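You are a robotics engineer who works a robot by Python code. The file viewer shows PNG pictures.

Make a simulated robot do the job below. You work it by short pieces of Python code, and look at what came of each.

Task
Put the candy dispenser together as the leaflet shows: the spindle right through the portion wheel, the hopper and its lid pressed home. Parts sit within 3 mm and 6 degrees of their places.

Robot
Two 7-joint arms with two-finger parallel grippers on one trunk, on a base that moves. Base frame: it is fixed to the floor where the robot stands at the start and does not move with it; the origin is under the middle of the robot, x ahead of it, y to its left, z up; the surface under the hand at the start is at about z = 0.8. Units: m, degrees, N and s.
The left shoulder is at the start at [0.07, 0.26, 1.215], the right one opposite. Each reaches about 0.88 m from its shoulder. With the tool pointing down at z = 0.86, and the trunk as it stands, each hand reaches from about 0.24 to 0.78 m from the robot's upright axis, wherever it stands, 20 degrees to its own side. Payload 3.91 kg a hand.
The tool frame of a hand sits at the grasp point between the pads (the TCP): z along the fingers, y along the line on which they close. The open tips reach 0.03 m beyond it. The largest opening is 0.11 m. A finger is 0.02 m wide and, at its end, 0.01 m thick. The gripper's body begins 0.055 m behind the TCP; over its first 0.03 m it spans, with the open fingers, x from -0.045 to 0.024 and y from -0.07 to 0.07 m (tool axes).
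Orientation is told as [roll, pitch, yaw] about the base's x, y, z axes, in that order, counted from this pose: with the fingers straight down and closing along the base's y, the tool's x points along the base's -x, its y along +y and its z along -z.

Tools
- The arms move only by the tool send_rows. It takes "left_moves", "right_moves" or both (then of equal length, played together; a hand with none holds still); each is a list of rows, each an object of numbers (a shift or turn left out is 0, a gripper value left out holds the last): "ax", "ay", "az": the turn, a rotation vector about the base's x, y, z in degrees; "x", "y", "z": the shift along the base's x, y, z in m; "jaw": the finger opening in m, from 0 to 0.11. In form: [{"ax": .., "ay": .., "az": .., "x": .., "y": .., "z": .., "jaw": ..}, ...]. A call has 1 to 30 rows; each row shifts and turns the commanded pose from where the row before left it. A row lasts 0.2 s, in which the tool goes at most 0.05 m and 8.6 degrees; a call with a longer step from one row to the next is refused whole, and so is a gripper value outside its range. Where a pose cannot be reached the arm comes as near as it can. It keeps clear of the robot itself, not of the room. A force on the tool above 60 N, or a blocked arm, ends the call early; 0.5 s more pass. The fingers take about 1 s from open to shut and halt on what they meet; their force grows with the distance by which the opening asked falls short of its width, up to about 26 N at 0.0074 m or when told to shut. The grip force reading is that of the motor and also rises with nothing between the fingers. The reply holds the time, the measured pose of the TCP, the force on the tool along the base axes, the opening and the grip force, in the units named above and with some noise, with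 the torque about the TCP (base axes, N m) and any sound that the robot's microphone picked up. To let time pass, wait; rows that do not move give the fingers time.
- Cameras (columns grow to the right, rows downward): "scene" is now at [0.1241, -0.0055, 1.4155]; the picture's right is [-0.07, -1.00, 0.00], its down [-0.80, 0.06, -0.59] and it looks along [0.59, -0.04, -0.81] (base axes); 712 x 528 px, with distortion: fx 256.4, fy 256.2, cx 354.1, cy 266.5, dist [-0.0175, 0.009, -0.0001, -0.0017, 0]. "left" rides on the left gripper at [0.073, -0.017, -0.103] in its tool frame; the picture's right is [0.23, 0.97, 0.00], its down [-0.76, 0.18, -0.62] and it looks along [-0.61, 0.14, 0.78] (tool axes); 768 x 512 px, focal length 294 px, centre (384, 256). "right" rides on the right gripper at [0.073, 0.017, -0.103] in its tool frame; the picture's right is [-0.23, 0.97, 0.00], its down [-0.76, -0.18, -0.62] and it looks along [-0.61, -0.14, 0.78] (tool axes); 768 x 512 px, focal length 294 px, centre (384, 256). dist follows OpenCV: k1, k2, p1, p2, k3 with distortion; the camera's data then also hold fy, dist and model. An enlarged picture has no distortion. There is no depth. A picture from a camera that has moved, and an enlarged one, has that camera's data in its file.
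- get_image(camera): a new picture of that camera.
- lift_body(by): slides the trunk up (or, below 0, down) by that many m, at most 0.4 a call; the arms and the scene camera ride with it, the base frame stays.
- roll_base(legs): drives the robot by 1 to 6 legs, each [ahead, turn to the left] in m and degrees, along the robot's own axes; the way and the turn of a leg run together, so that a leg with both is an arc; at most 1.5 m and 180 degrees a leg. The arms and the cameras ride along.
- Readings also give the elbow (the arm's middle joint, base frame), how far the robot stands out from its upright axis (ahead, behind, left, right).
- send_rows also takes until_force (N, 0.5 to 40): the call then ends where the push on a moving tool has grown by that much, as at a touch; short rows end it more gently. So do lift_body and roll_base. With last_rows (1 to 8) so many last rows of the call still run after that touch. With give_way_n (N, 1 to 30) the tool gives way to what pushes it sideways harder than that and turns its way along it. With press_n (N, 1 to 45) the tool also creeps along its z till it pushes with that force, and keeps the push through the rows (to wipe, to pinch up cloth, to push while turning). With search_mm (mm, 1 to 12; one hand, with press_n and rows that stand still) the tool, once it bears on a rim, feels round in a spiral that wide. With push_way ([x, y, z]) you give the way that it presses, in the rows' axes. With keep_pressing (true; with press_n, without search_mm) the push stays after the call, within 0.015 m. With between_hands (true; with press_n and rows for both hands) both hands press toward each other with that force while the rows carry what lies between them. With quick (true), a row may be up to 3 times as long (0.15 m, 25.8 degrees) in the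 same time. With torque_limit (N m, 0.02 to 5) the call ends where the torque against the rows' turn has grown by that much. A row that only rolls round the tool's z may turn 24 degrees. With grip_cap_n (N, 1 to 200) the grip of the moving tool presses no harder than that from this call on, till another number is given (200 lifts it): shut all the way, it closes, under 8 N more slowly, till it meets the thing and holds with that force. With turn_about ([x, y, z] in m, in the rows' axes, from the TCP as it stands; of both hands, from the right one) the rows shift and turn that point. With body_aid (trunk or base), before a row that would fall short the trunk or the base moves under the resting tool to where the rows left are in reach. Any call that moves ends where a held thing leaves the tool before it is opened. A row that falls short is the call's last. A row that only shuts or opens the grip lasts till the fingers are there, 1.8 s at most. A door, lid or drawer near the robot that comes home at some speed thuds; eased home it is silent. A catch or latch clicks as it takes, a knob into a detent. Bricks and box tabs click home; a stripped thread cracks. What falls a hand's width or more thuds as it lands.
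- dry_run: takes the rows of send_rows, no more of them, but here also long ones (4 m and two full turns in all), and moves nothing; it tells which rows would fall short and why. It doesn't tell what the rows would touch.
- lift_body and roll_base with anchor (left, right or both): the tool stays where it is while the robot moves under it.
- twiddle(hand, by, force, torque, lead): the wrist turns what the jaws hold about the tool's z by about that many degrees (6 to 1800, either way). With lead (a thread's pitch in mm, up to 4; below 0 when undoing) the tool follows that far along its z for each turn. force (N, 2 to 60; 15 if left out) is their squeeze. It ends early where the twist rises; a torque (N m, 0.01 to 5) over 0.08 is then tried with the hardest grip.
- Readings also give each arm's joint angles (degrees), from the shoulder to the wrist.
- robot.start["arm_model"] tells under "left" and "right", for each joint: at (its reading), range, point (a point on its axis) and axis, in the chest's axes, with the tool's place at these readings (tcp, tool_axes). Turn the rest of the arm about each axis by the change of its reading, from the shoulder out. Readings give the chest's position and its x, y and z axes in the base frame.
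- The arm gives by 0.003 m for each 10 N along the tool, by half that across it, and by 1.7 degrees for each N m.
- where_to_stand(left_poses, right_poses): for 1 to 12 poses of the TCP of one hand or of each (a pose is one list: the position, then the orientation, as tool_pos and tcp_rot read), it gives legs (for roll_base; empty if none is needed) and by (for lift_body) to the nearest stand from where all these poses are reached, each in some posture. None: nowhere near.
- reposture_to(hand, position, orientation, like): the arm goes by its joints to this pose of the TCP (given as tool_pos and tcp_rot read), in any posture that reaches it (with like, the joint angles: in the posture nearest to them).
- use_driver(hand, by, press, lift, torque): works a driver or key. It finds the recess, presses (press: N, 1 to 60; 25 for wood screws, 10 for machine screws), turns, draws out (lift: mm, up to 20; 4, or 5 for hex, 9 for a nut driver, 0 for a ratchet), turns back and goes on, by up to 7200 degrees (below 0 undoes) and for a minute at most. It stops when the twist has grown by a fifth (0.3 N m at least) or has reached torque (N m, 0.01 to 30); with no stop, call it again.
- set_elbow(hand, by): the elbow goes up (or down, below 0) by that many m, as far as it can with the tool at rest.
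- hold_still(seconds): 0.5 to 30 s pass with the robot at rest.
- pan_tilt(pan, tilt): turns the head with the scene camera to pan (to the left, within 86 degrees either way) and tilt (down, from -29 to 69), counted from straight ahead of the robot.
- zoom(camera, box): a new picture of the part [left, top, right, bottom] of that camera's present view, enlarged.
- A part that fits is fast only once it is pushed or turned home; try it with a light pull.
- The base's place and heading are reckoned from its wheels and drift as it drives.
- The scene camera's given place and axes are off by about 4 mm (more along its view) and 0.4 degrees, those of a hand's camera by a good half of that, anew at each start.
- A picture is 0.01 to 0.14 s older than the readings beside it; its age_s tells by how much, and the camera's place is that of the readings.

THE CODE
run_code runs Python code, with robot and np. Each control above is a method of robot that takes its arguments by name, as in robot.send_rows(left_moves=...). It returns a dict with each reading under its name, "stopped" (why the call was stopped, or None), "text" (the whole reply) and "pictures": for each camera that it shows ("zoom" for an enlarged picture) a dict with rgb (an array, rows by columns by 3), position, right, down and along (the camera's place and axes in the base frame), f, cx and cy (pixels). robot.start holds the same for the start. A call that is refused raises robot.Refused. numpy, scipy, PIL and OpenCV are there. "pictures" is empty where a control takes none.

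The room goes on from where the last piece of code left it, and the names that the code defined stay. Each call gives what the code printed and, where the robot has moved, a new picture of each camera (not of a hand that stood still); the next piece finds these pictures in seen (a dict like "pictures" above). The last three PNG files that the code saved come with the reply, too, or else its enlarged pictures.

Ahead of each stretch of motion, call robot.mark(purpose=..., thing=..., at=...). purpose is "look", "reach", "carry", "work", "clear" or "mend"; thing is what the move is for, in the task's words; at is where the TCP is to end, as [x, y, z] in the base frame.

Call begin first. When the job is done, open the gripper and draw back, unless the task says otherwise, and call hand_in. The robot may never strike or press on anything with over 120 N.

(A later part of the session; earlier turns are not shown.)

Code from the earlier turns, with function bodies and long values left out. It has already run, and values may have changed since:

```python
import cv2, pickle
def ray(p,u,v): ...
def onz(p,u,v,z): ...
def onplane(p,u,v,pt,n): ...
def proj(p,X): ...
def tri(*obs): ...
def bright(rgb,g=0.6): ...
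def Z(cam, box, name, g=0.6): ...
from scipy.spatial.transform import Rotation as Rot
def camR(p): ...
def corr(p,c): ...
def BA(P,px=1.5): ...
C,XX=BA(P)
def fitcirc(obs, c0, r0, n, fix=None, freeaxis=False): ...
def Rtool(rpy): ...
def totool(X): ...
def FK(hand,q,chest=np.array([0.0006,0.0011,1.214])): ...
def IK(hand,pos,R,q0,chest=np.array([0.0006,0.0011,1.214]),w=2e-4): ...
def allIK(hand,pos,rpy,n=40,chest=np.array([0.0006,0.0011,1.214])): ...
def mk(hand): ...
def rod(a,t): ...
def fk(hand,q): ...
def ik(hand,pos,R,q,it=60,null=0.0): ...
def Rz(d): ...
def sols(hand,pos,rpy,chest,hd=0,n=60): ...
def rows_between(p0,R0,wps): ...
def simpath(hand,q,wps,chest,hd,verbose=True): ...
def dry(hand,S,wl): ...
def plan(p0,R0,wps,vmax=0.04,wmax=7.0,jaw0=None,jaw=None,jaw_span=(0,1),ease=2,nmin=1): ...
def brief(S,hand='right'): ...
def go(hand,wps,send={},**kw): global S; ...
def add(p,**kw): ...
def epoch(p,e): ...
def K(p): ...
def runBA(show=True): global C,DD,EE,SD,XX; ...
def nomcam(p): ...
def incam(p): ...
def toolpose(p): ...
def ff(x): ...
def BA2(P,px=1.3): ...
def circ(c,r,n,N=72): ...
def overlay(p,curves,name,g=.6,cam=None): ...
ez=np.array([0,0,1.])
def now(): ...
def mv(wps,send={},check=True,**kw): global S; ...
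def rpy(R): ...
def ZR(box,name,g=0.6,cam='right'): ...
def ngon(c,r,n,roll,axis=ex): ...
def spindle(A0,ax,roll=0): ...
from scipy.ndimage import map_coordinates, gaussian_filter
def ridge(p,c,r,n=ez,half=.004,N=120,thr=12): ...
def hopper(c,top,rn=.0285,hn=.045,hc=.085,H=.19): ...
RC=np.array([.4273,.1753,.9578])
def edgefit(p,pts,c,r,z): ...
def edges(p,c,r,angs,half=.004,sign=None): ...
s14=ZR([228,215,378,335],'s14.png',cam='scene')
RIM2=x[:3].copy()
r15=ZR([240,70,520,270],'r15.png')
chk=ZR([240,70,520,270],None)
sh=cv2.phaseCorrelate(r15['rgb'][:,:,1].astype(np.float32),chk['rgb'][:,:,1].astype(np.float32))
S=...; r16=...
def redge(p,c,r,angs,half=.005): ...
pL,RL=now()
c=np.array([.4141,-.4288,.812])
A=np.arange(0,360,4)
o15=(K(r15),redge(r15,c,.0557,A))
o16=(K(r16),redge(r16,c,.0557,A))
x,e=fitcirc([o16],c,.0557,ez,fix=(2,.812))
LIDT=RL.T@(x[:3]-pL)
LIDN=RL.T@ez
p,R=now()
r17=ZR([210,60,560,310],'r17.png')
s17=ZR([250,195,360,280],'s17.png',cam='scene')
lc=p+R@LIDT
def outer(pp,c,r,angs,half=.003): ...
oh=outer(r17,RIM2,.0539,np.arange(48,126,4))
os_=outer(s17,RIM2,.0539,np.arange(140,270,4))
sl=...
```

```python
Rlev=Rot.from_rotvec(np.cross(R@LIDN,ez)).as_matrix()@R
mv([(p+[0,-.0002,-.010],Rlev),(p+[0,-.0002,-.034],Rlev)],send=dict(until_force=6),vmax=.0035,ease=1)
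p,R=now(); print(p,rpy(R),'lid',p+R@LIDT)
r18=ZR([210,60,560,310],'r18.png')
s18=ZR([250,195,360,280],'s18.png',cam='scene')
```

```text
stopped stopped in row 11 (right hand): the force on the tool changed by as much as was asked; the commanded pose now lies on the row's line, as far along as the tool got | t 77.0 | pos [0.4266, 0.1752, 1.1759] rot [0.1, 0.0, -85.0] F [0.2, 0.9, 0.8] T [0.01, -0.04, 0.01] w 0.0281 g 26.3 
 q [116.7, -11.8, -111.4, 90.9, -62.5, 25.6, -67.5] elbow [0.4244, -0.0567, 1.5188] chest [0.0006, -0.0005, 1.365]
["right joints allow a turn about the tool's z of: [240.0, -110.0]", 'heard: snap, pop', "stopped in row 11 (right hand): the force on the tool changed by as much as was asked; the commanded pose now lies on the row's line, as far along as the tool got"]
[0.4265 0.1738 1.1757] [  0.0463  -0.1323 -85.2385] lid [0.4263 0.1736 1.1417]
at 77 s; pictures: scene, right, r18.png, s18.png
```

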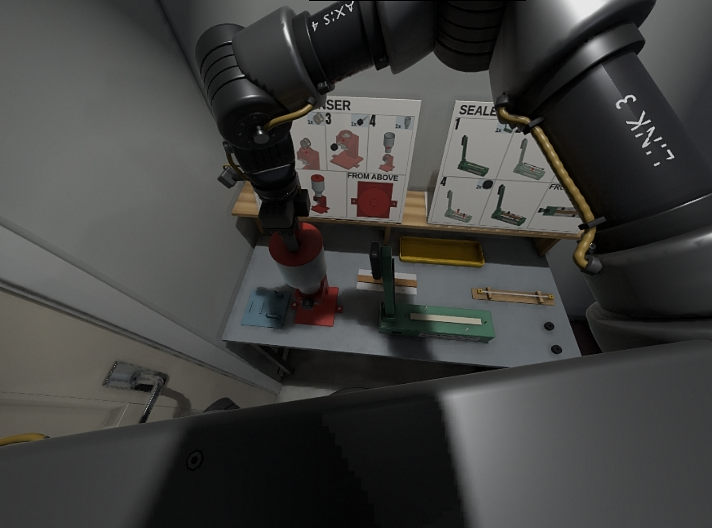

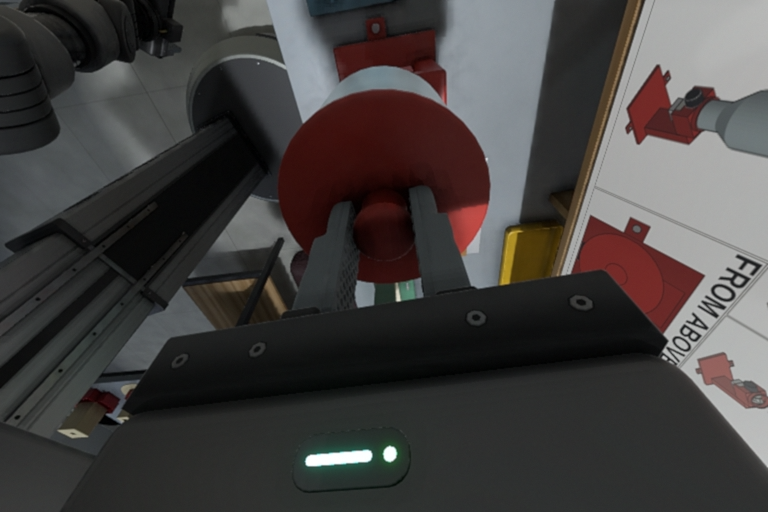

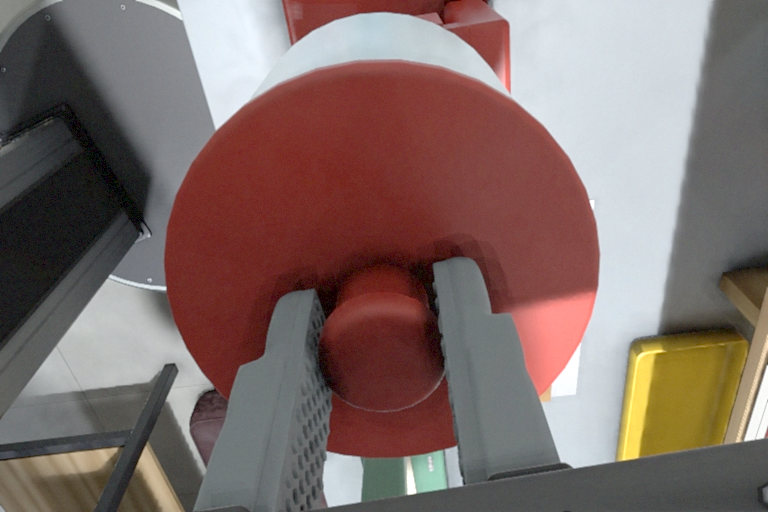

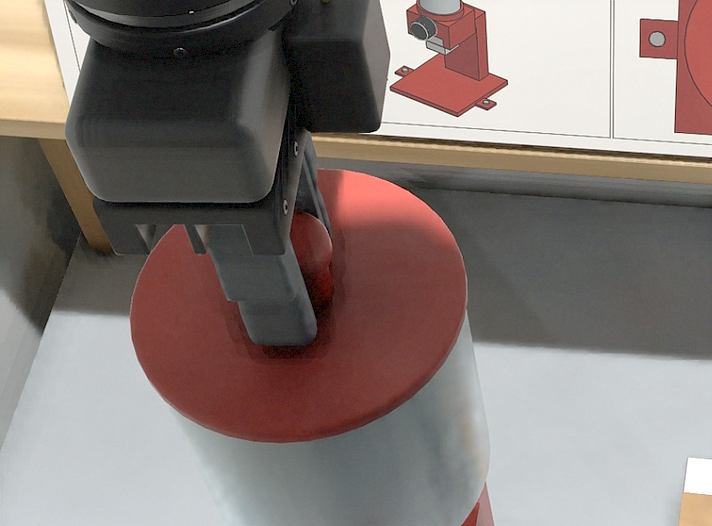

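```python
print(S['text'])
s19=ZR([228,215,378,335],'s19.png',cam='scene')
a=s14['rgb'].astype(np.float32).mean(2); b=s19['rgb'].astype(np.float32).mean(2)
def edge_x(img,y,x0,x1):
    g=gaussian_filter(img,1.0)[y-2:y+3,x0:x1].mean(0); d=np.abs(np.gradient(g)); i=int(np.argmax(d[1:-1]))+1
    return x0+i+0.5*(d[i-1]-d[i+1])/(d[i-1]-2*d[i]+d[i+1])
for y,x0,x1 in [(150,430,460),(200,440,470),(230,445,475),(230,225,260),(270,245,280)]: print(y,edge_x(a,y,x0,x1),edge_x(b,y,x0,x1))
print('tray shift',cv2.phaseCorrelate(a[300:500,60:310],b[300:500,60:310]))
print('neck shift',cv2.phaseCorrelate(a[280:360,300:450],b[280:360,300:450]))
a=s17['rgb'].astype(np.float32).mean(2); b=s18['rgb'].astype(np.float32).mean(2)
for y,x0,x1 in [(340,455,490),(400,465,500),(450,475,505),(450,165,215),(500,190,230)]: print('s17/18',y,edge_x(a,y,x0,x1),edge_x(b,y,x0,x1))
s20=ZR([280,270,340,315],'s20.png',cam='scene')
overlay(s18,[(circ(RIM2+ez*.003,.0555,ez),'lime'),(circ(RIM2,.0555,ez),'cyan')],'o1.png')
```

```text
clock: 77.0
left_tool_pos: [0.0151, 0.3168, 0.5026]
left_tcp_rot: [-0.2, 0.3, -41.4]
left_contact_force: [0.4, 0.8, -0.1]
left_torque: [0.01, 0.0, 0.0]
left_width: 0.1097
left_gripper_force: 0.0
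left_joint angles: [14.0, -6.2, 139.4, 35.2, 4.8, -20.2, 164.3]
left_elbow: [0.0797, 0.266, 0.9919]
right_tool_pos: [0.4266, 0.1752, 1.1759]
right_tcp_rot: [0.1, 0.0, -85.0]
right_contact_force: [0.2, 0.9, 0.8]
right_torque: [0.01, -0.04, 0.01]
right_width: 0.0281
right_gripper_force: 26.3
right_joint angles: [116.7, -11.8, -111.4, 90.9, -62.5, 25.6, -67.5]
right_elbow: [0.4244, -0.0567, 1.5188]
right joints allow a turn about the tool's z of: [240.0, -110.0]
trunk travel left (down, up): [-0.875, 0.065]
robot x, y, heading: [0.0007, 0.0008, 13.3]
stands out: [0.515, 0.284, 0.378, 0.327]
chest position: [0.0006, -0.0005, 1.365]
chest axes: [[0.9725, 0.2329, 0.0], [-0.2329, 0.9725, 0.0], [0.0, 0.0, 1.0]]
head pan, tilt: [-8.0, 58.0]
heard: snap, pop
stopped in row 11 (right hand): the force on the tool changed by as much as was asked; the commanded pose now lies on the row's line, as far along as the tool got
150 429.7267 446.24216
200 454.0175 447.38184
230 458.16766 459.58994
230 250.03032 249.76094
270 265.5288 265.6293
tray shift ((0.7358927059633373, 0.39055496287180347), 0.4896576986694336)
neck shift ((1.316313662677402, 1.4838565477117953), 0.7140332266489665)
s17/18 340 472.33356 471.66544
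s17/18 400 483.2887 482.4281
s17/18 450 490.01428 489.82266
s17/18 450 195.93109 194.49869
s17/18 500 229.76106 224.40074
at 77 s; pictures: s19.png, s20.png, o1.png
```

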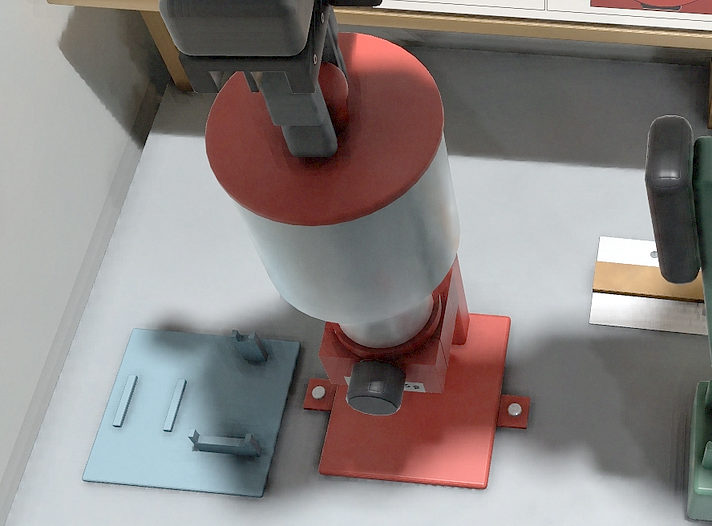

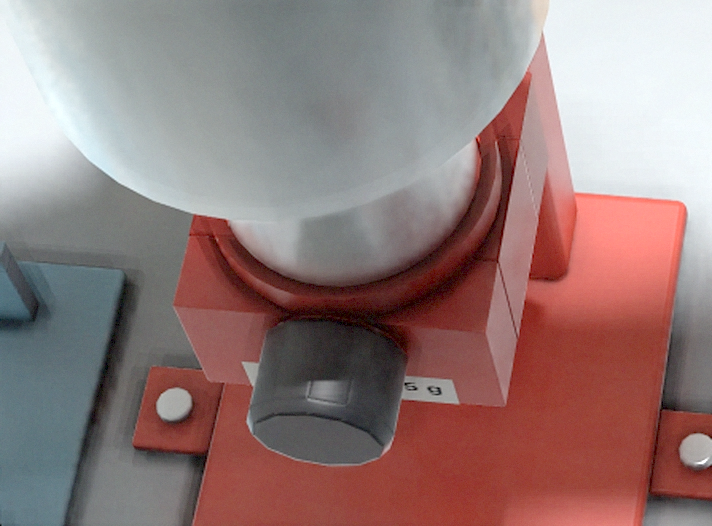

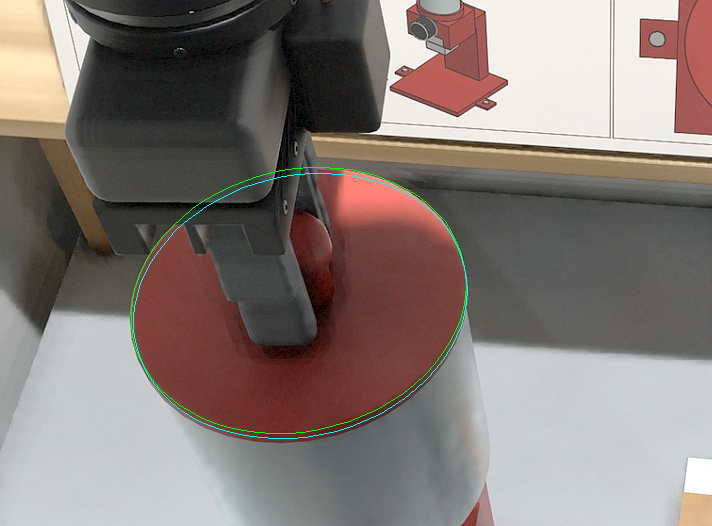

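```python
robot.mark(purpose='work',thing='lid',at=[.4277,.1741,1.174])
S=robot.send_rows(right_moves=[dict(x=.0006,z=-.0008),dict(x=.0004,z=-.001),dict(z=-.001),dict(z=-.001),dict(z=-.001),dict(),dict(),dict()]); brief(S)
p,R=now(); print(p,rpy(R),'lid',p+R@LIDT)
s21=ZR([280,270,340,315],'s21.png',cam='scene')
s22=ZR([250,195,360,280],'s22.png',cam='scene')
a=s20['rgb'].astype(np.float32).mean(2); b=s21['rgb'].astype(np.float32).mean(2)
print('stand',cv2.phaseCorrelate(a[330:500,120:700],b[330:500,120:700]),'hopper',cv2.phaseCorrelate(a[60:225,20:460],b[60:225,20:460]))
```

```text
stopped None | t 78.6 | pos [0.4267, 0.1751, 1.1759] rot [0.0, 0.0, -85.1] F [0.3, 0.5, 13.2] T [-0.02, 0.01, 0.01] w 0.0281 g 26.5 
 q [116.6, -11.7, -111.5, 90.7, -62.4, 25.6, -67.7] elbow [0.4244, -0.0567, 1.5188] chest [-0.0012, -0.0005, 1.3657]
["right joints allow a turn about the tool's z of: [240.0, -110.0]"]
[0.4266 0.1738 1.1757] [  0.0359  -0.0721 -85.2738] lid [0.4265 0.1736 1.1417]
stand ((0.5403752225571452, -1.6424699169758838), 0.946807501969514) hopper ((0.5279004364368234, -0.24807305778186617), 0.49763530891324265)
at 79 s; pictures: scene, s21.png, s22.png
```

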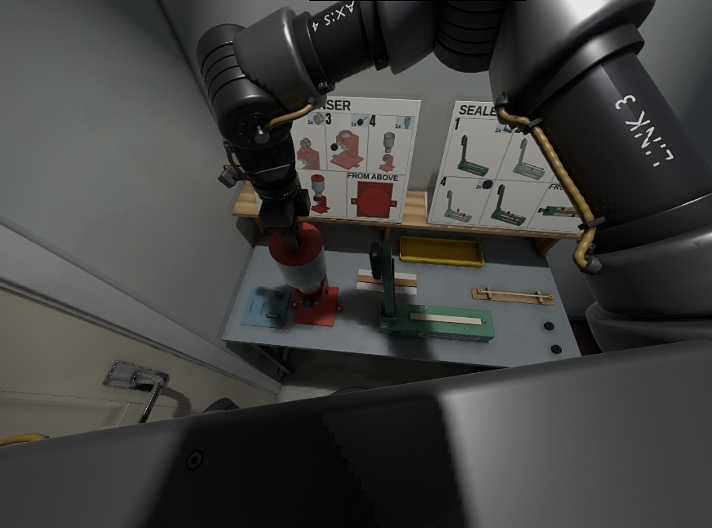

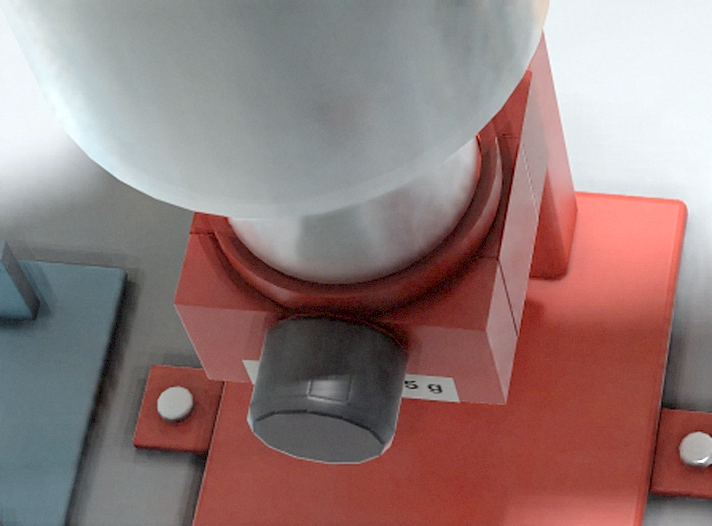

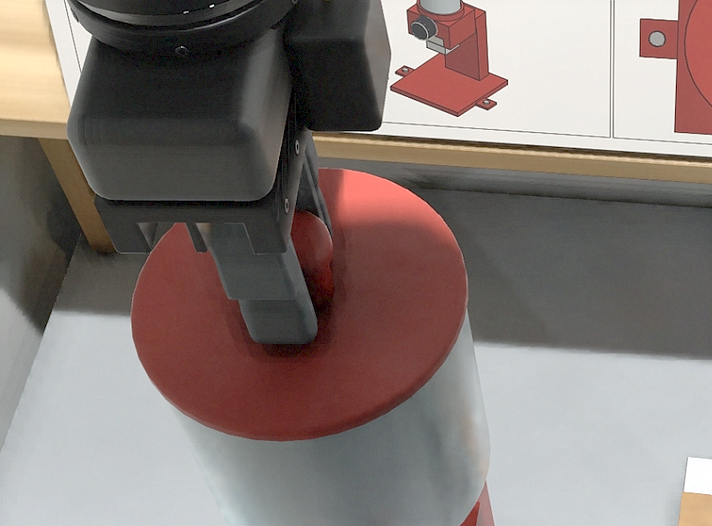

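```python
S=robot.send_rows(right_moves=[dict(z=.002),dict(z=.002),dict(z=.001),dict(z=.0007),dict(z=.0005),dict(),dict(),dict(),dict()]); brief(S)
p,R=now(); print(p,rpy(R),'lid',p+R@LIDT)
s23=ZR([280,270,340,315],'s23.png',cam='scene')
s24=ZR([250,195,360,280],'s24.png',cam='scene')
a=s21['rgb'].astype(np.float32).mean(2); b=s23['rgb'].astype(np.float32).mean(2)
print('stand',cv2.phaseCorrelate(a[330:500,120:700],b[330:500,120:700]),'hopper',cv2.phaseCorrelate(a[60:225,20:460],b[60:225,20:460]))
a=s22['rgb'].astype(np.float32).mean(2); b=s24['rgb'].astype(np.float32).mean(2)
print('lid',cv2.phaseCorrelate(a[160:450,120:480],b[160:450,120:480]),'leaflet',cv2.phaseCorrelate(a[0:160,390:712],b[0:160,390:712]))
```

```text
stopped None | t 80.5 | pos [0.4277, 0.1738, 1.1773] rot [0.0, -0.1, -85.0] F [0.1, 0.0, -1.8] T [-0.02, 0.01, -0.01] w 0.0281 g 26.5 
 q [116.8, -11.7, -111.4, 90.8, -62.6, 25.8, -67.7] elbow [0.4286, -0.0584, 1.5153] chest [0.0002, 0.0005, 1.3652]
["right joints allow a turn about the tool's z of: [240.0, -110.0]"]
[0.4294 0.1739 1.175 ] [  0.0453  -0.3112 -85.1141] lid [0.4292 0.1735 1.141 ]
stand ((0.04807974862217179, 1.9861823935931824), 0.9701859267905907) hopper ((0.36015714064180315, -0.747267298339267), 0.6996345003858024)
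lid ((1.1176316207727268, -1.0190262362154385), 0.9127970677128544) leaflet ((0.0629318229644582, 0.2572684849093747), 0.9565838699723468)
at 81 s; pictures: scene, s23.png, s24.png
```

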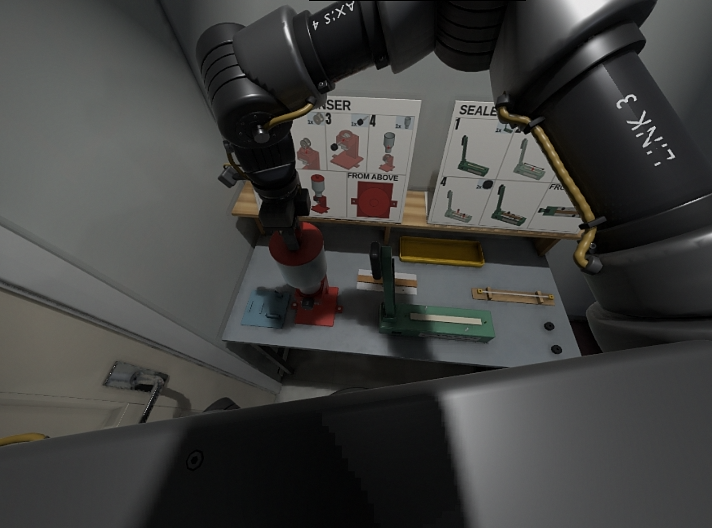

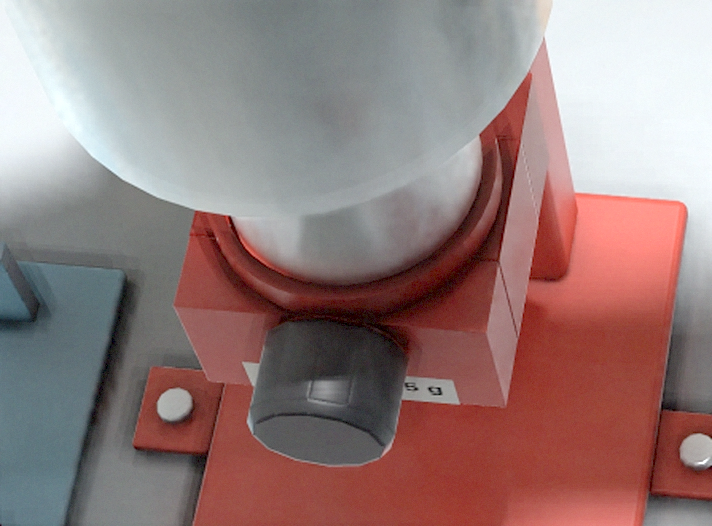

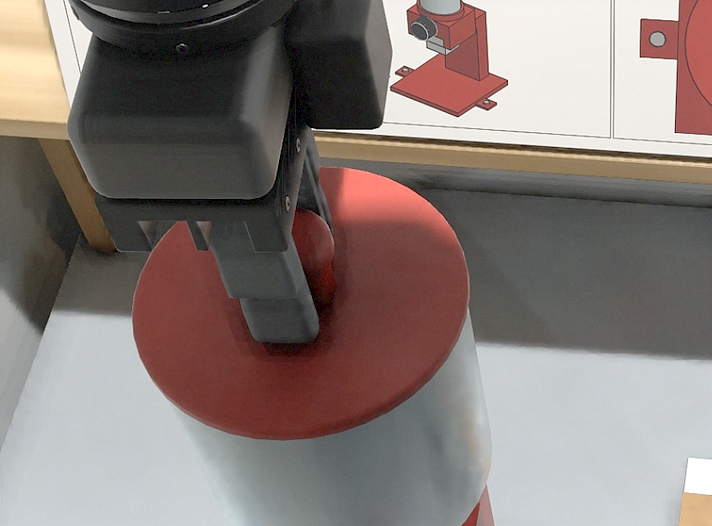

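```python
robot.mark(purpose='mend',thing='hopper',at=[.4277,.174,1.183])
S=robot.send_rows(right_moves=[dict(z=.002),dict(z=.002),dict(z=.002),dict(),dict(),dict()],until_force=4); brief(S)
p,R=now(); print(p,rpy(R),'lid',p+R@LIDT)
s25=ZR([280,270,340,315],'s25.png',cam='scene')
s26=ZR([250,195,360,280],'s26.png',cam='scene')
```

```text
stopped None | t 81.9 | pos [0.429, 0.1756, 1.1809] rot [0.0, -0.1, -85.0] F [-0.1, -0.9, -1.7] T [-0.01, 0.01, 0.02] w 0.0281 g 25.9 
 q [117.4, -11.7, -111.1, 90.6, -62.8, 26.5, -67.9] elbow [0.4234, -0.0592, 1.5227] chest [0.0002, 0.0005, 1.3652]
["right joints allow a turn about the tool's z of: [240.0, -110.0]"]
[0.4276 0.1752 1.1814] [  0.0521  -0.2274 -85.1243] lid [0.4274 0.1749 1.1474]
at 82 s; pictures: scene, right, s25.png, s26.png
```

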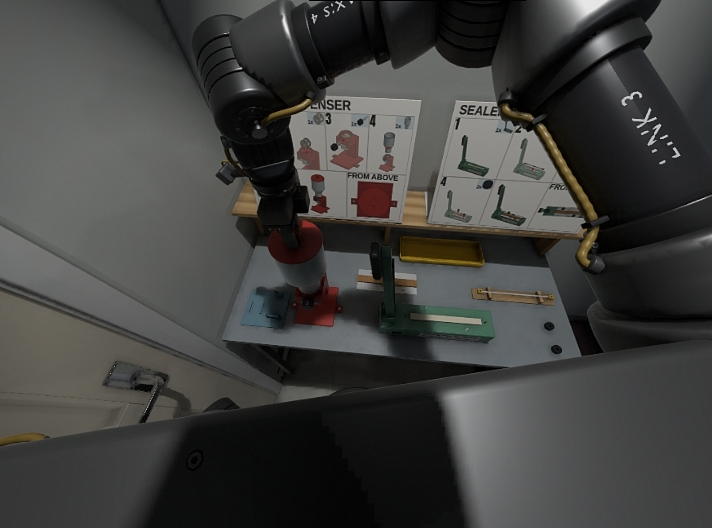

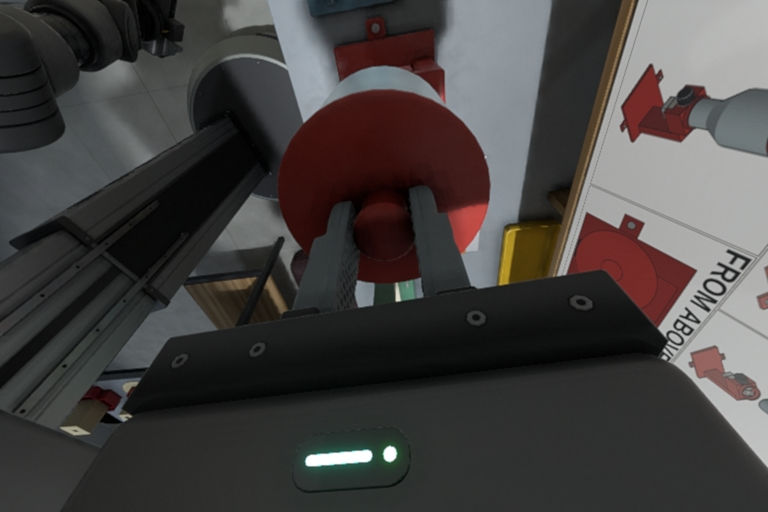

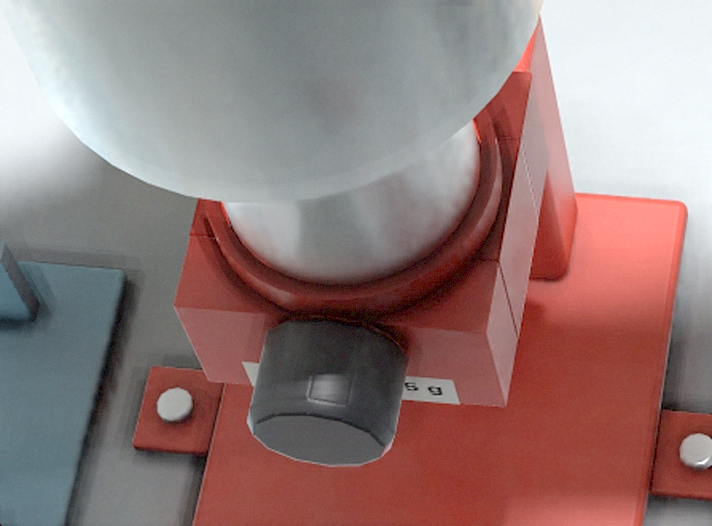

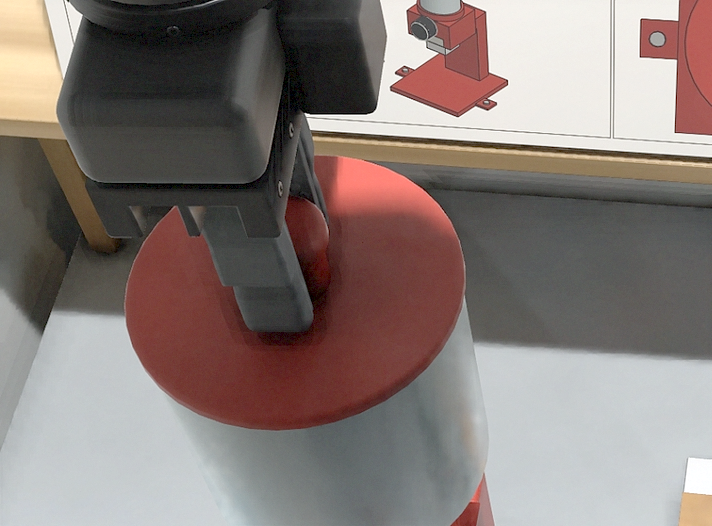

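```python
robot.mark(purpose='mend',thing='hopper',at=[.4277,.174,1.170])
S=robot.send_rows(right_moves=[dict(z=-.002),dict(z=-.002),dict(z=-.0015),dict(z=-.001),dict(z=-.0005),dict(),dict()]); brief(S)
S=robot.send_rows(right_moves=[dict(jaw=0.036)]); brief(S)
p,R=now(); print(p,rpy(R))
s27=ZR([280,270,340,315],'s27.png',cam='scene')
s28=ZR([250,195,360,280],'s28.png',cam='scene')
r19=ZR([210,60,560,310],'r19.png')
```

```text
stopped None | t 83.4 | pos [0.4294, 0.1747, 1.1757] rot [0.0, -0.1, -85.0] F [0.0, -0.6, 0.1] T [-0.03, -0.01, -0.03] w 0.0281 g 25.7 
 q [116.7, -11.8, -111.5, 90.5, -62.6, 25.8, -67.9] elbow [0.4272, -0.054, 1.5199] chest [-0.0001, 0.0003, 1.3652]
["right joints allow a turn about the tool's z of: [240.0, -110.0]"]
stopped None | t 84.2 | pos [0.4295, 0.1749, 1.1755] rot [0.0, -0.1, -85.0] F [0.2, -0.3, -0.3] T [0.01, 0.02, -0.01] w 0.036 g 0.1 
 q [116.7, -11.8, -111.5, 90.5, -62.6, 25.8, -67.9] elbow [0.4272, -0.054, 1.5199] chest [0.0, 0.0004, 1.3652]
["right joints allow a turn about the tool's z of: [240.0, -110.0]"]
[0.4277 0.1742 1.1744] [  0.0078  -0.2475 -85.1255]
at 84 s; pictures: scene, right, s27.png, s28.png, r19.png
```

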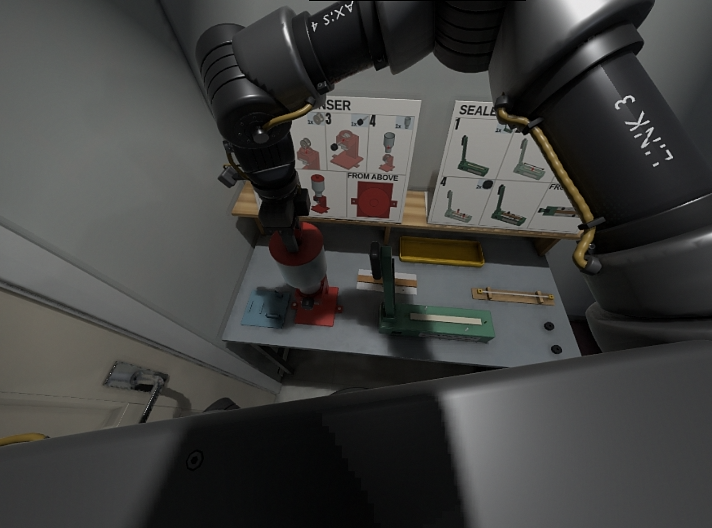

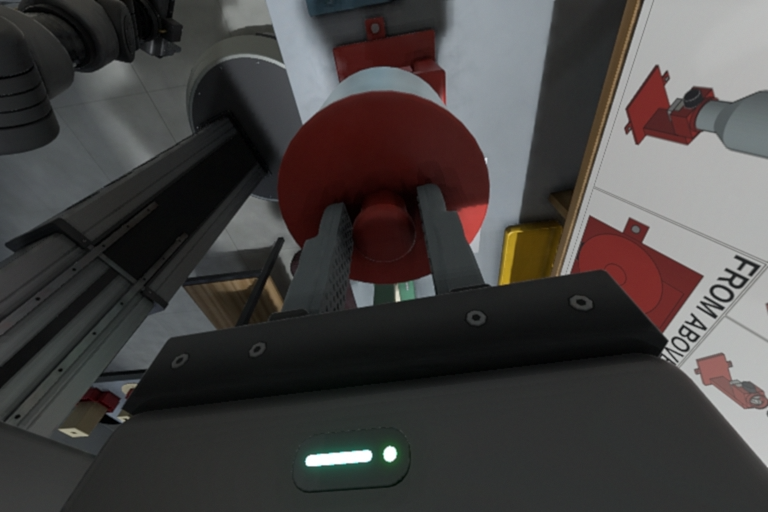

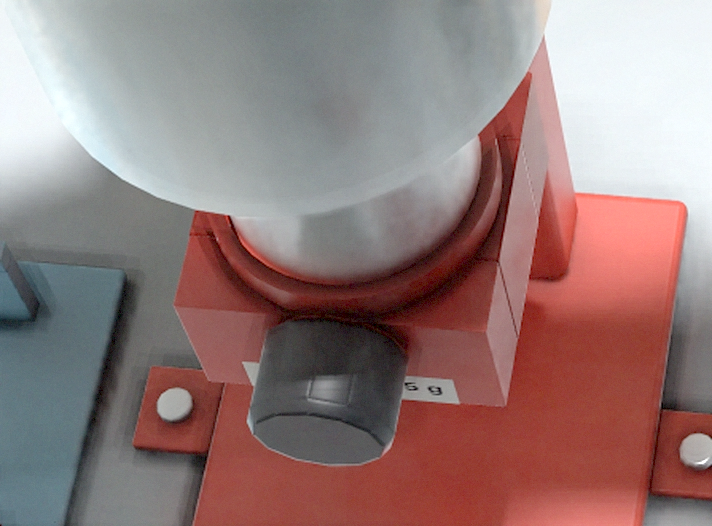

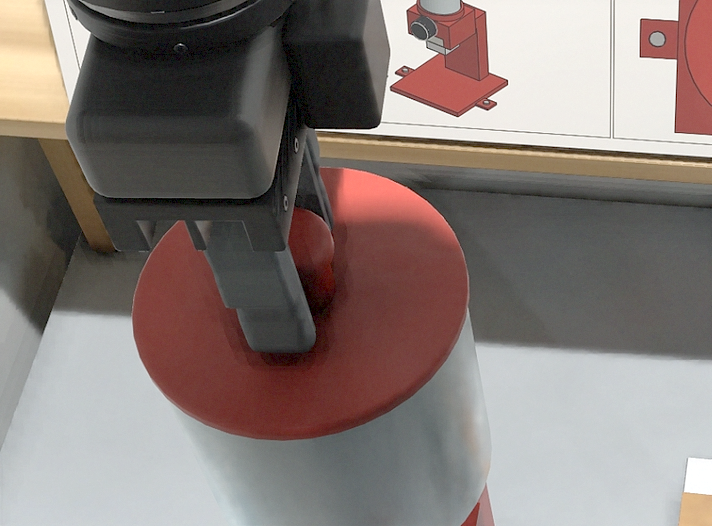

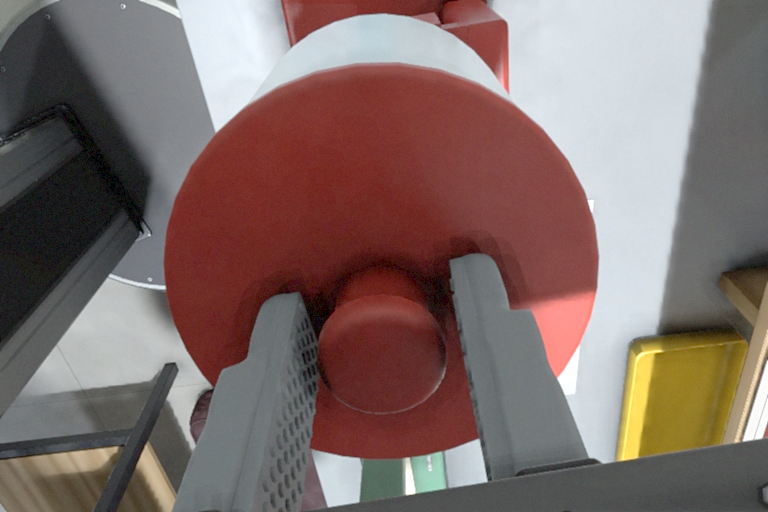

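```python
S=robot.send_rows(right_moves=[dict(z=-.0015)]*2+[dict(z=-.001)]*5+[dict(),dict(),dict()]); brief(S)
s29=ZR([280,270,340,315],'s29.png',cam='scene')
```

```text
stopped None | t 86.3 | pos [0.4307, 0.1749, 1.1733] rot [0.1, 0.1, -85.0] F [1.4, 1.8, 13.1] T [0.01, 0.06, -0.01] w 0.036 g 0.0 
 q [116.2, -11.8, -111.6, 90.5, -62.4, 25.3, -67.9] elbow [0.4268, -0.0564, 1.5149] chest [-0.0015, -0.0009, 1.3666]
["right joints allow a turn about the tool's z of: [240.0, -110.0]"]
at 86 s; pictures: scene, right, s29.png
```

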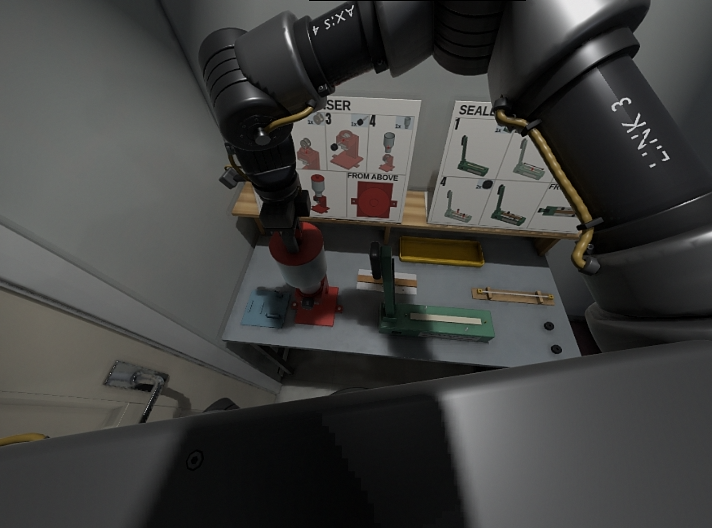

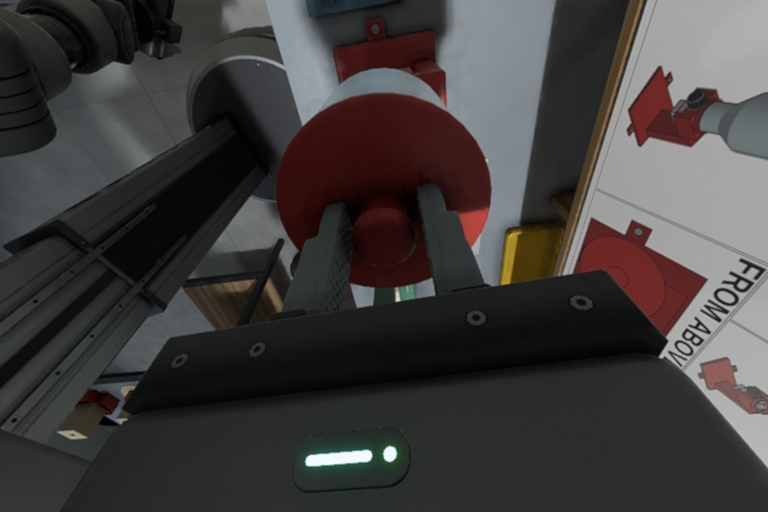

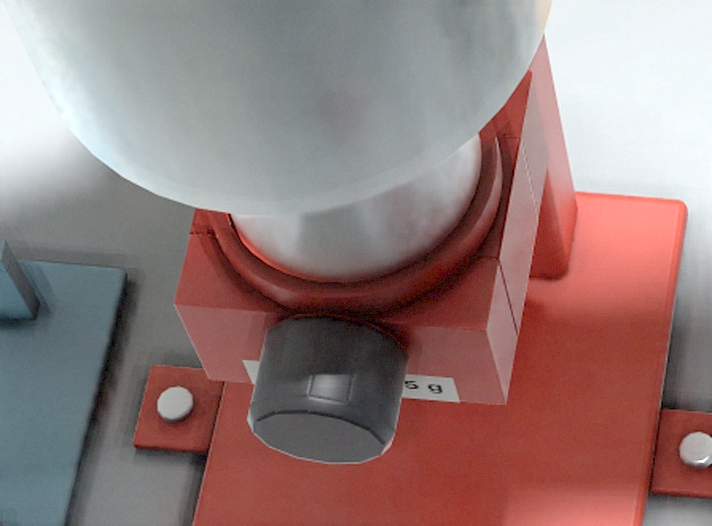

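```python
for i in range(4):
    F=np.array(S['right_contact_force']); dx,dy=np.clip(F[:2]*0.00025,-.0006,.0006)
    S=robot.send_rows(right_moves=[dict(x=float(dx),y=float(dy),z=-.001),dict(z=-.001),dict(),dict(),dict()]); brief(S)
    if 'heard' in S['text'] or S['stopped'] or S['right_contact_force'][2]>33: break
s30=ZR([280,270,340,315],'s30.png',cam='scene')
```

```text
stopped None | t 87.4 | pos [0.4307, 0.175, 1.1733] rot [0.1, 0.0, -85.0] F [1.0, -0.5, 17.0] T [-0.04, 0.11, 0.05] w 0.036 g 0.0 
 q [116.2, -11.9, -111.7, 90.2, -62.4, 25.5, -68.0] elbow [0.4267, -0.0528, 1.5136] chest [-0.001, -0.001, 1.3657]
["right joints allow a turn about the tool's z of: [240.0, -110.0]"]
stopped None | t 88.5 | pos [0.4307, 0.175, 1.1733] rot [0.1, 0.0, -85.0] F [1.1, -0.1, 19.1] T [-0.08, 0.14, 0.05] w 0.036 g 0.0 
 q [116.1, -11.9, -111.7, 90.1, -62.4, 25.5, -68.1] elbow [0.4267, -0.0581, 1.5176] chest [-0.0012, -0.0011, 1.3657]
["right joints allow a turn about the tool's z of: [240.0, -110.0]"]
stopped None | t 89.6 | pos [0.4307, 0.175, 1.1732] rot [0.1, 0.1, -85.0] F [-0.2, -2.1, 26.5] T [-0.08, 0.14, 0.01] w 0.036 g 0.0 
 q [116.1, -12.0, -111.8, 89.9, -62.4, 25.5, -68.3] elbow [0.4267, -0.0581, 1.5176] chest [-0.0014, -0.0012, 1.3658]
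["right joints allow a turn about the tool's z of: [240.0, -110.0]"]
stopped None | t 90.7 | pos [0.4306, 0.1749, 1.1732] rot [0.1, 0.1, -85.0] F [2.4, 0.8, 29.8] T [-0.12, 0.16, 0.05] w 0.036 g 0.0 
 q [116.0, -11.8, -111.7, 90.1, -62.4, 25.4, -68.1] elbow [0.4267, -0.0581, 1.5176] chest [-0.0014, -0.0009, 1.3658]
["right joints allow a turn about the tool's z of: [240.0, -110.0]"]
at 91 s; pictures: scene, s30.png
```

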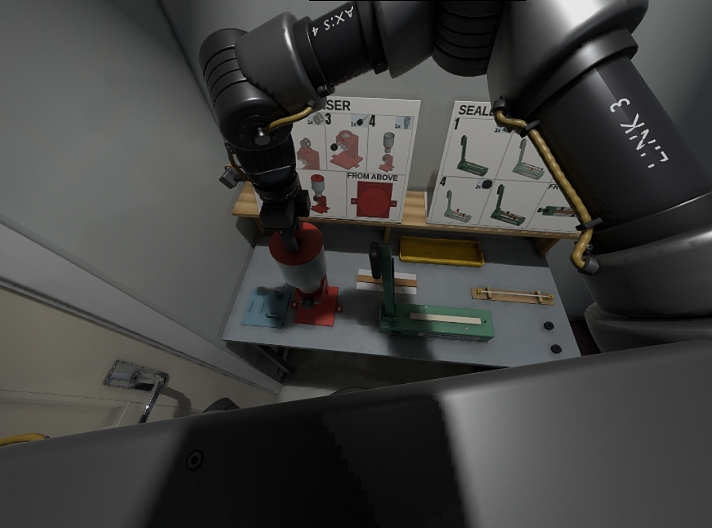

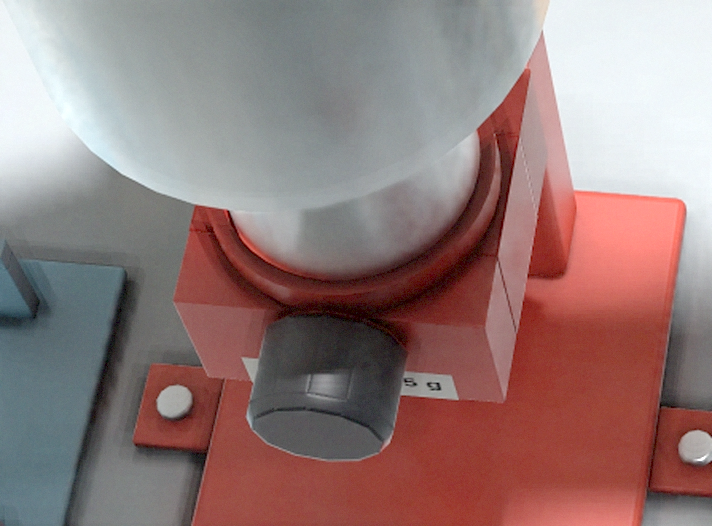

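```python
robot.mark(purpose='mend',thing='hopper',at=[.4277,.174,1.20])
S=robot.send_rows(right_moves=[dict(z=.004,x=-.0003),dict(z=.004,x=-.0003,y=.0002),dict(z=.004,x=-.0002),dict(z=.003),dict(jaw=0.0)]); brief(S)
S=robot.send_rows(right_moves=[dict(z=.002),dict(z=.003)]+[dict(z=.004)]*5+[dict(z=.002)],until_force=5); brief(S)
p,R=now(); print(p,rpy(R),'lid',p+R@LIDT)
s31=ZR([280,265,340,310],'s31.png',cam='scene')
r20=ZR([210,60,560,310],'r20.png')
```

```text
stopped None | t 92.3 | pos [0.4286, 0.1739, 1.1738] rot [0.1, -0.2, -85.0] F [-0.2, 0.2, -0.7] T [-0.04, 0.01, -0.01] w 0.0282 g 25.6 
 q [116.4, -11.8, -111.4, 90.6, -62.7, 25.5, -67.9] elbow [0.4273, -0.0567, 1.5159] chest [-0.0001, 0.0015, 1.3657]
["right joints allow a turn about the tool's z of: [240.0, -110.0]"]
stopped None | t 94.4 | pos [0.4299, 0.1745, 1.2022] rot [0.0, -0.2, -85.0] F [0.7, -0.2, -1.2] T [-0.02, -0.01, -0.03] w 0.0281 g 26.0 
 q [119.3, -11.2, -109.8, 90.1, -64.1, 28.6, -68.6] elbow [0.4186, -0.061, 1.5352] chest [0.0001, 0.0017, 1.3657]
["right joints allow a turn about the tool's z of: [240.0, -110.0]"]
[0.4287 0.1746 1.2022] [  0.0386  -0.2642 -85.1374] lid [0.4285 0.1742 1.1683]
at 95 s; pictures: scene, right, s31.png, r20.png
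```

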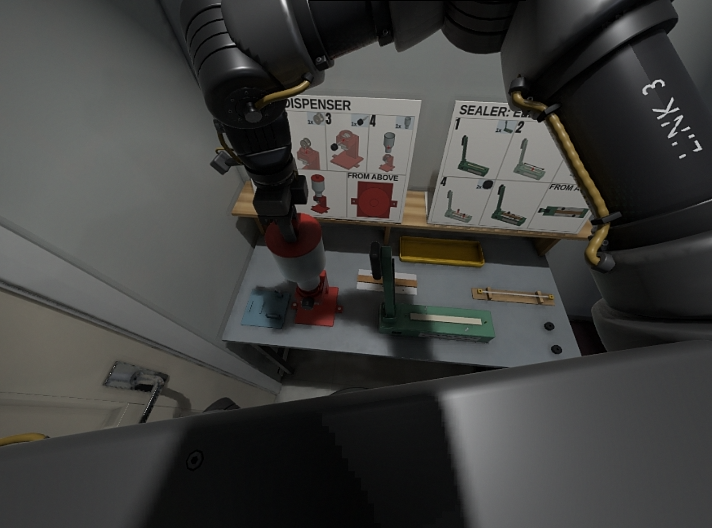

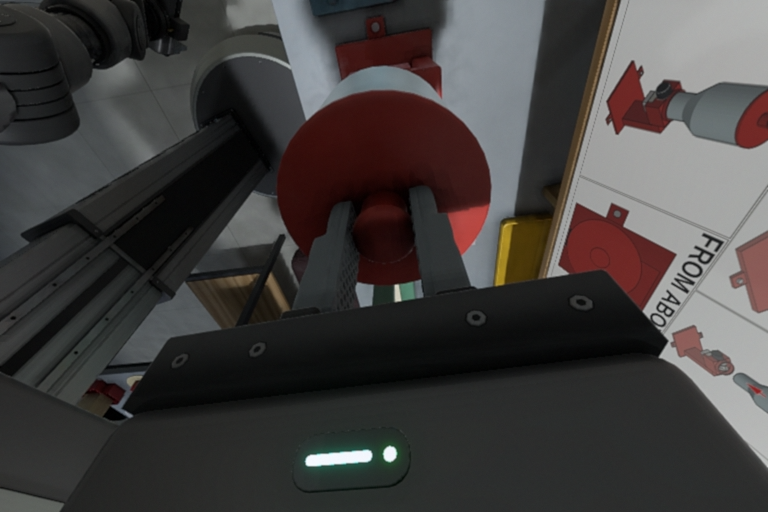

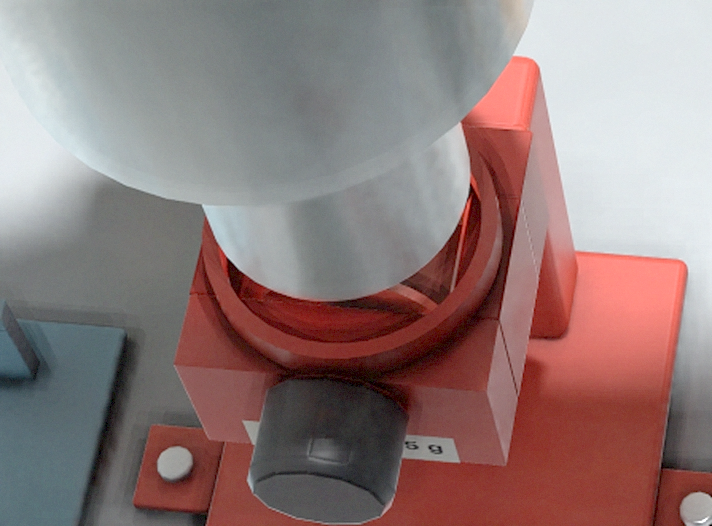

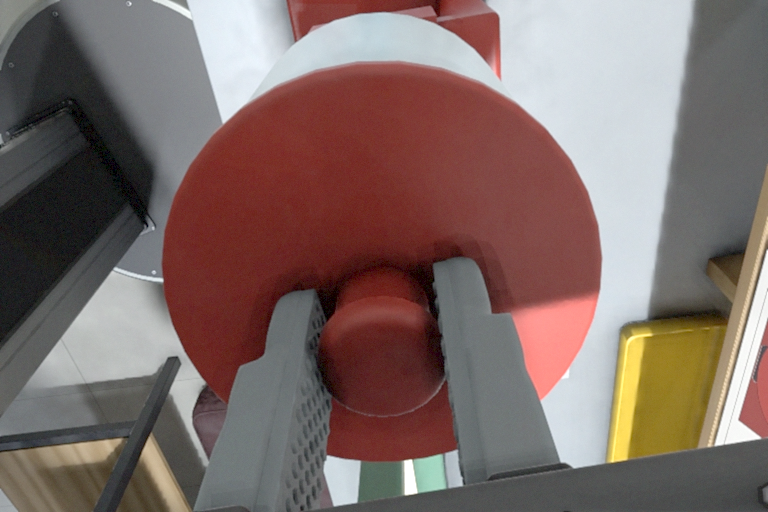

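```python
RC2=np.array([.4283,.174,.9578])
for z in (.9745,.9755,.9765):
    pts=edges(s31,np.array([.428,.174,z]),.0293,np.arange(135,300,6),half=.003,sign=-1)
    print(z,*edgefit(s31,pts,RC2,.0293,z))
ro=[(203,250),(215,297),(250,337),(300,357),(350,357),(400,343),(450,309),(485,265),(497,220)]
ri2=[(221,245),(232,288),(262,322),(305,341),(350,341),(400,326),(442,296),(472,255),(480,215)]
print('ring outer',*edgefit(s31,ro,RC2,.0339,.9578)); print('ring inner',*edgefit(s31,ri2,RC2,.030,.9578))
print('screwL',onz(K(s31),175,463,XX['screwL'][2])-XX['screwL'])
print('ring from ep1',Rz(np.degrees(EE[1][2]))@RC+np.r_[EE[1][:2],0])
overlay(s31,[(circ(RC2,.030,ez),'cyan'),(circ(RC2,.0339,ez),'yellow'),(circ(RC2*[1,1,0]+ez*.9755,.0293,ez),'lime')],'o1.png')
```

```text
0.9745 [0.4295 0.1749] [ 0.   0.  -0.1 -0.  -0.1 -0.1 -0.   0.   0.   0.1  0.1  0.2  0.1 -0.1
  0.1  0.1  0.  -0.   0.  -0.1 -0.2 -0.2 -0.2 -0.  -0.1 -0.   0.2  0.2]
0.9755 [0.429  0.1747] [ 0.   0.1 -0.1 -0.1 -0.2 -0.1  0.  -0.   0.   0.1  0.1  0.1  0.1 -0.
  0.1  0.   0.1  0.   0.  -0.1 -0.1 -0.2 -0.2 -0.  -0.1 -0.1  0.1  0.2]
0.9765 [0.4286 0.1744] [-0.  -0.  -0.1 -0.1 -0.1 -0.  -0.   0.   0.   0.1  0.1  0.1  0.1  0.
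  0.   0.1  0.1  0.   0.1 -0.1 -0.1 -0.2 -0.2 -0.  -0.1 -0.1  0.2  0.2]
ring outer [0.4283 0.1752] [-0.9 -0.1  0.6  0.6 -0.  -0.4 -0.7 -0.   0.2]
ring inner [0.4284 0.175 ] [-0.9 -0.2  0.4  0.6  0.  -0.4 -0.5 -0.  -0.1]
screwL [-0.0002  0.0004  0.    ]
ring from ep1 [0.4283 0.1741 0.9578]
at 95 s; pictures: o1.png
```

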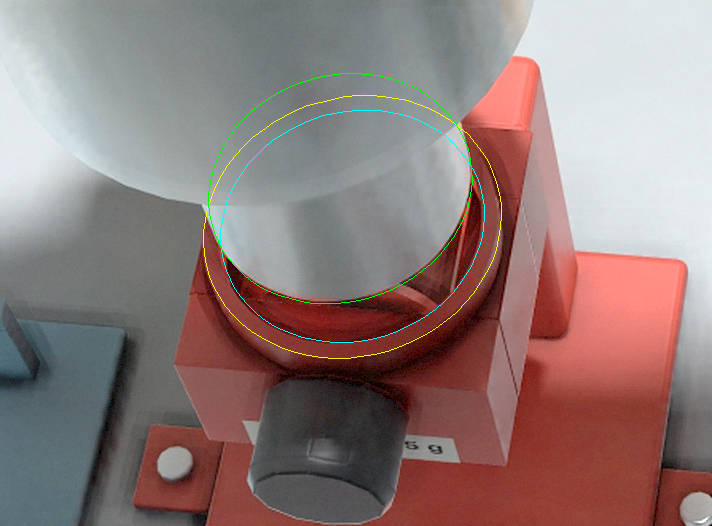

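```python
robot.mark(purpose='mend',thing='hopper',at=[.428,.174,1.174])
rows=[dict(x=-.0003,z=-.002),dict(x=-.0003,y=-.0002,z=-.003)]+[dict(z=-.003)]*6+[dict(z=-.0015)]*6
S=robot.send_rows(right_moves=rows,until_force=6); brief(S)
p,R=now(); print(p,rpy(R))
s32=ZR([280,270,340,315],'s32.png',cam='scene')
```

```text
stopped stopped in row 14 (right hand): the force on the tool changed by as much as was asked; the commanded pose now lies on the row's line, as far along as the tool got | t 98.0 | pos [0.4277, 0.1742, 1.1731] rot [0.1, -0.2, -85.0] F [0.3, 0.2, 0.4] T [-0.01, -0.04, 0.01] w 0.0281 g 26.1 
 q [116.3, -11.9, -111.2, 90.5, -63.0, 25.4, -67.9] elbow [0.4276, -0.0557, 1.5184] chest [-0.0002, 0.0014, 1.3656]
["right joints allow a turn about the tool's z of: [240.0, -110.0]", "stopped in row 14 (right hand): the force on the tool changed by as much as was asked; the commanded pose now lies on the row's line, as far along as the tool got"]
[0.428  0.1743 1.174 ] [  0.0223  -0.2973 -85.1244]
at 98 s; pictures: scene, right, s32.png
```

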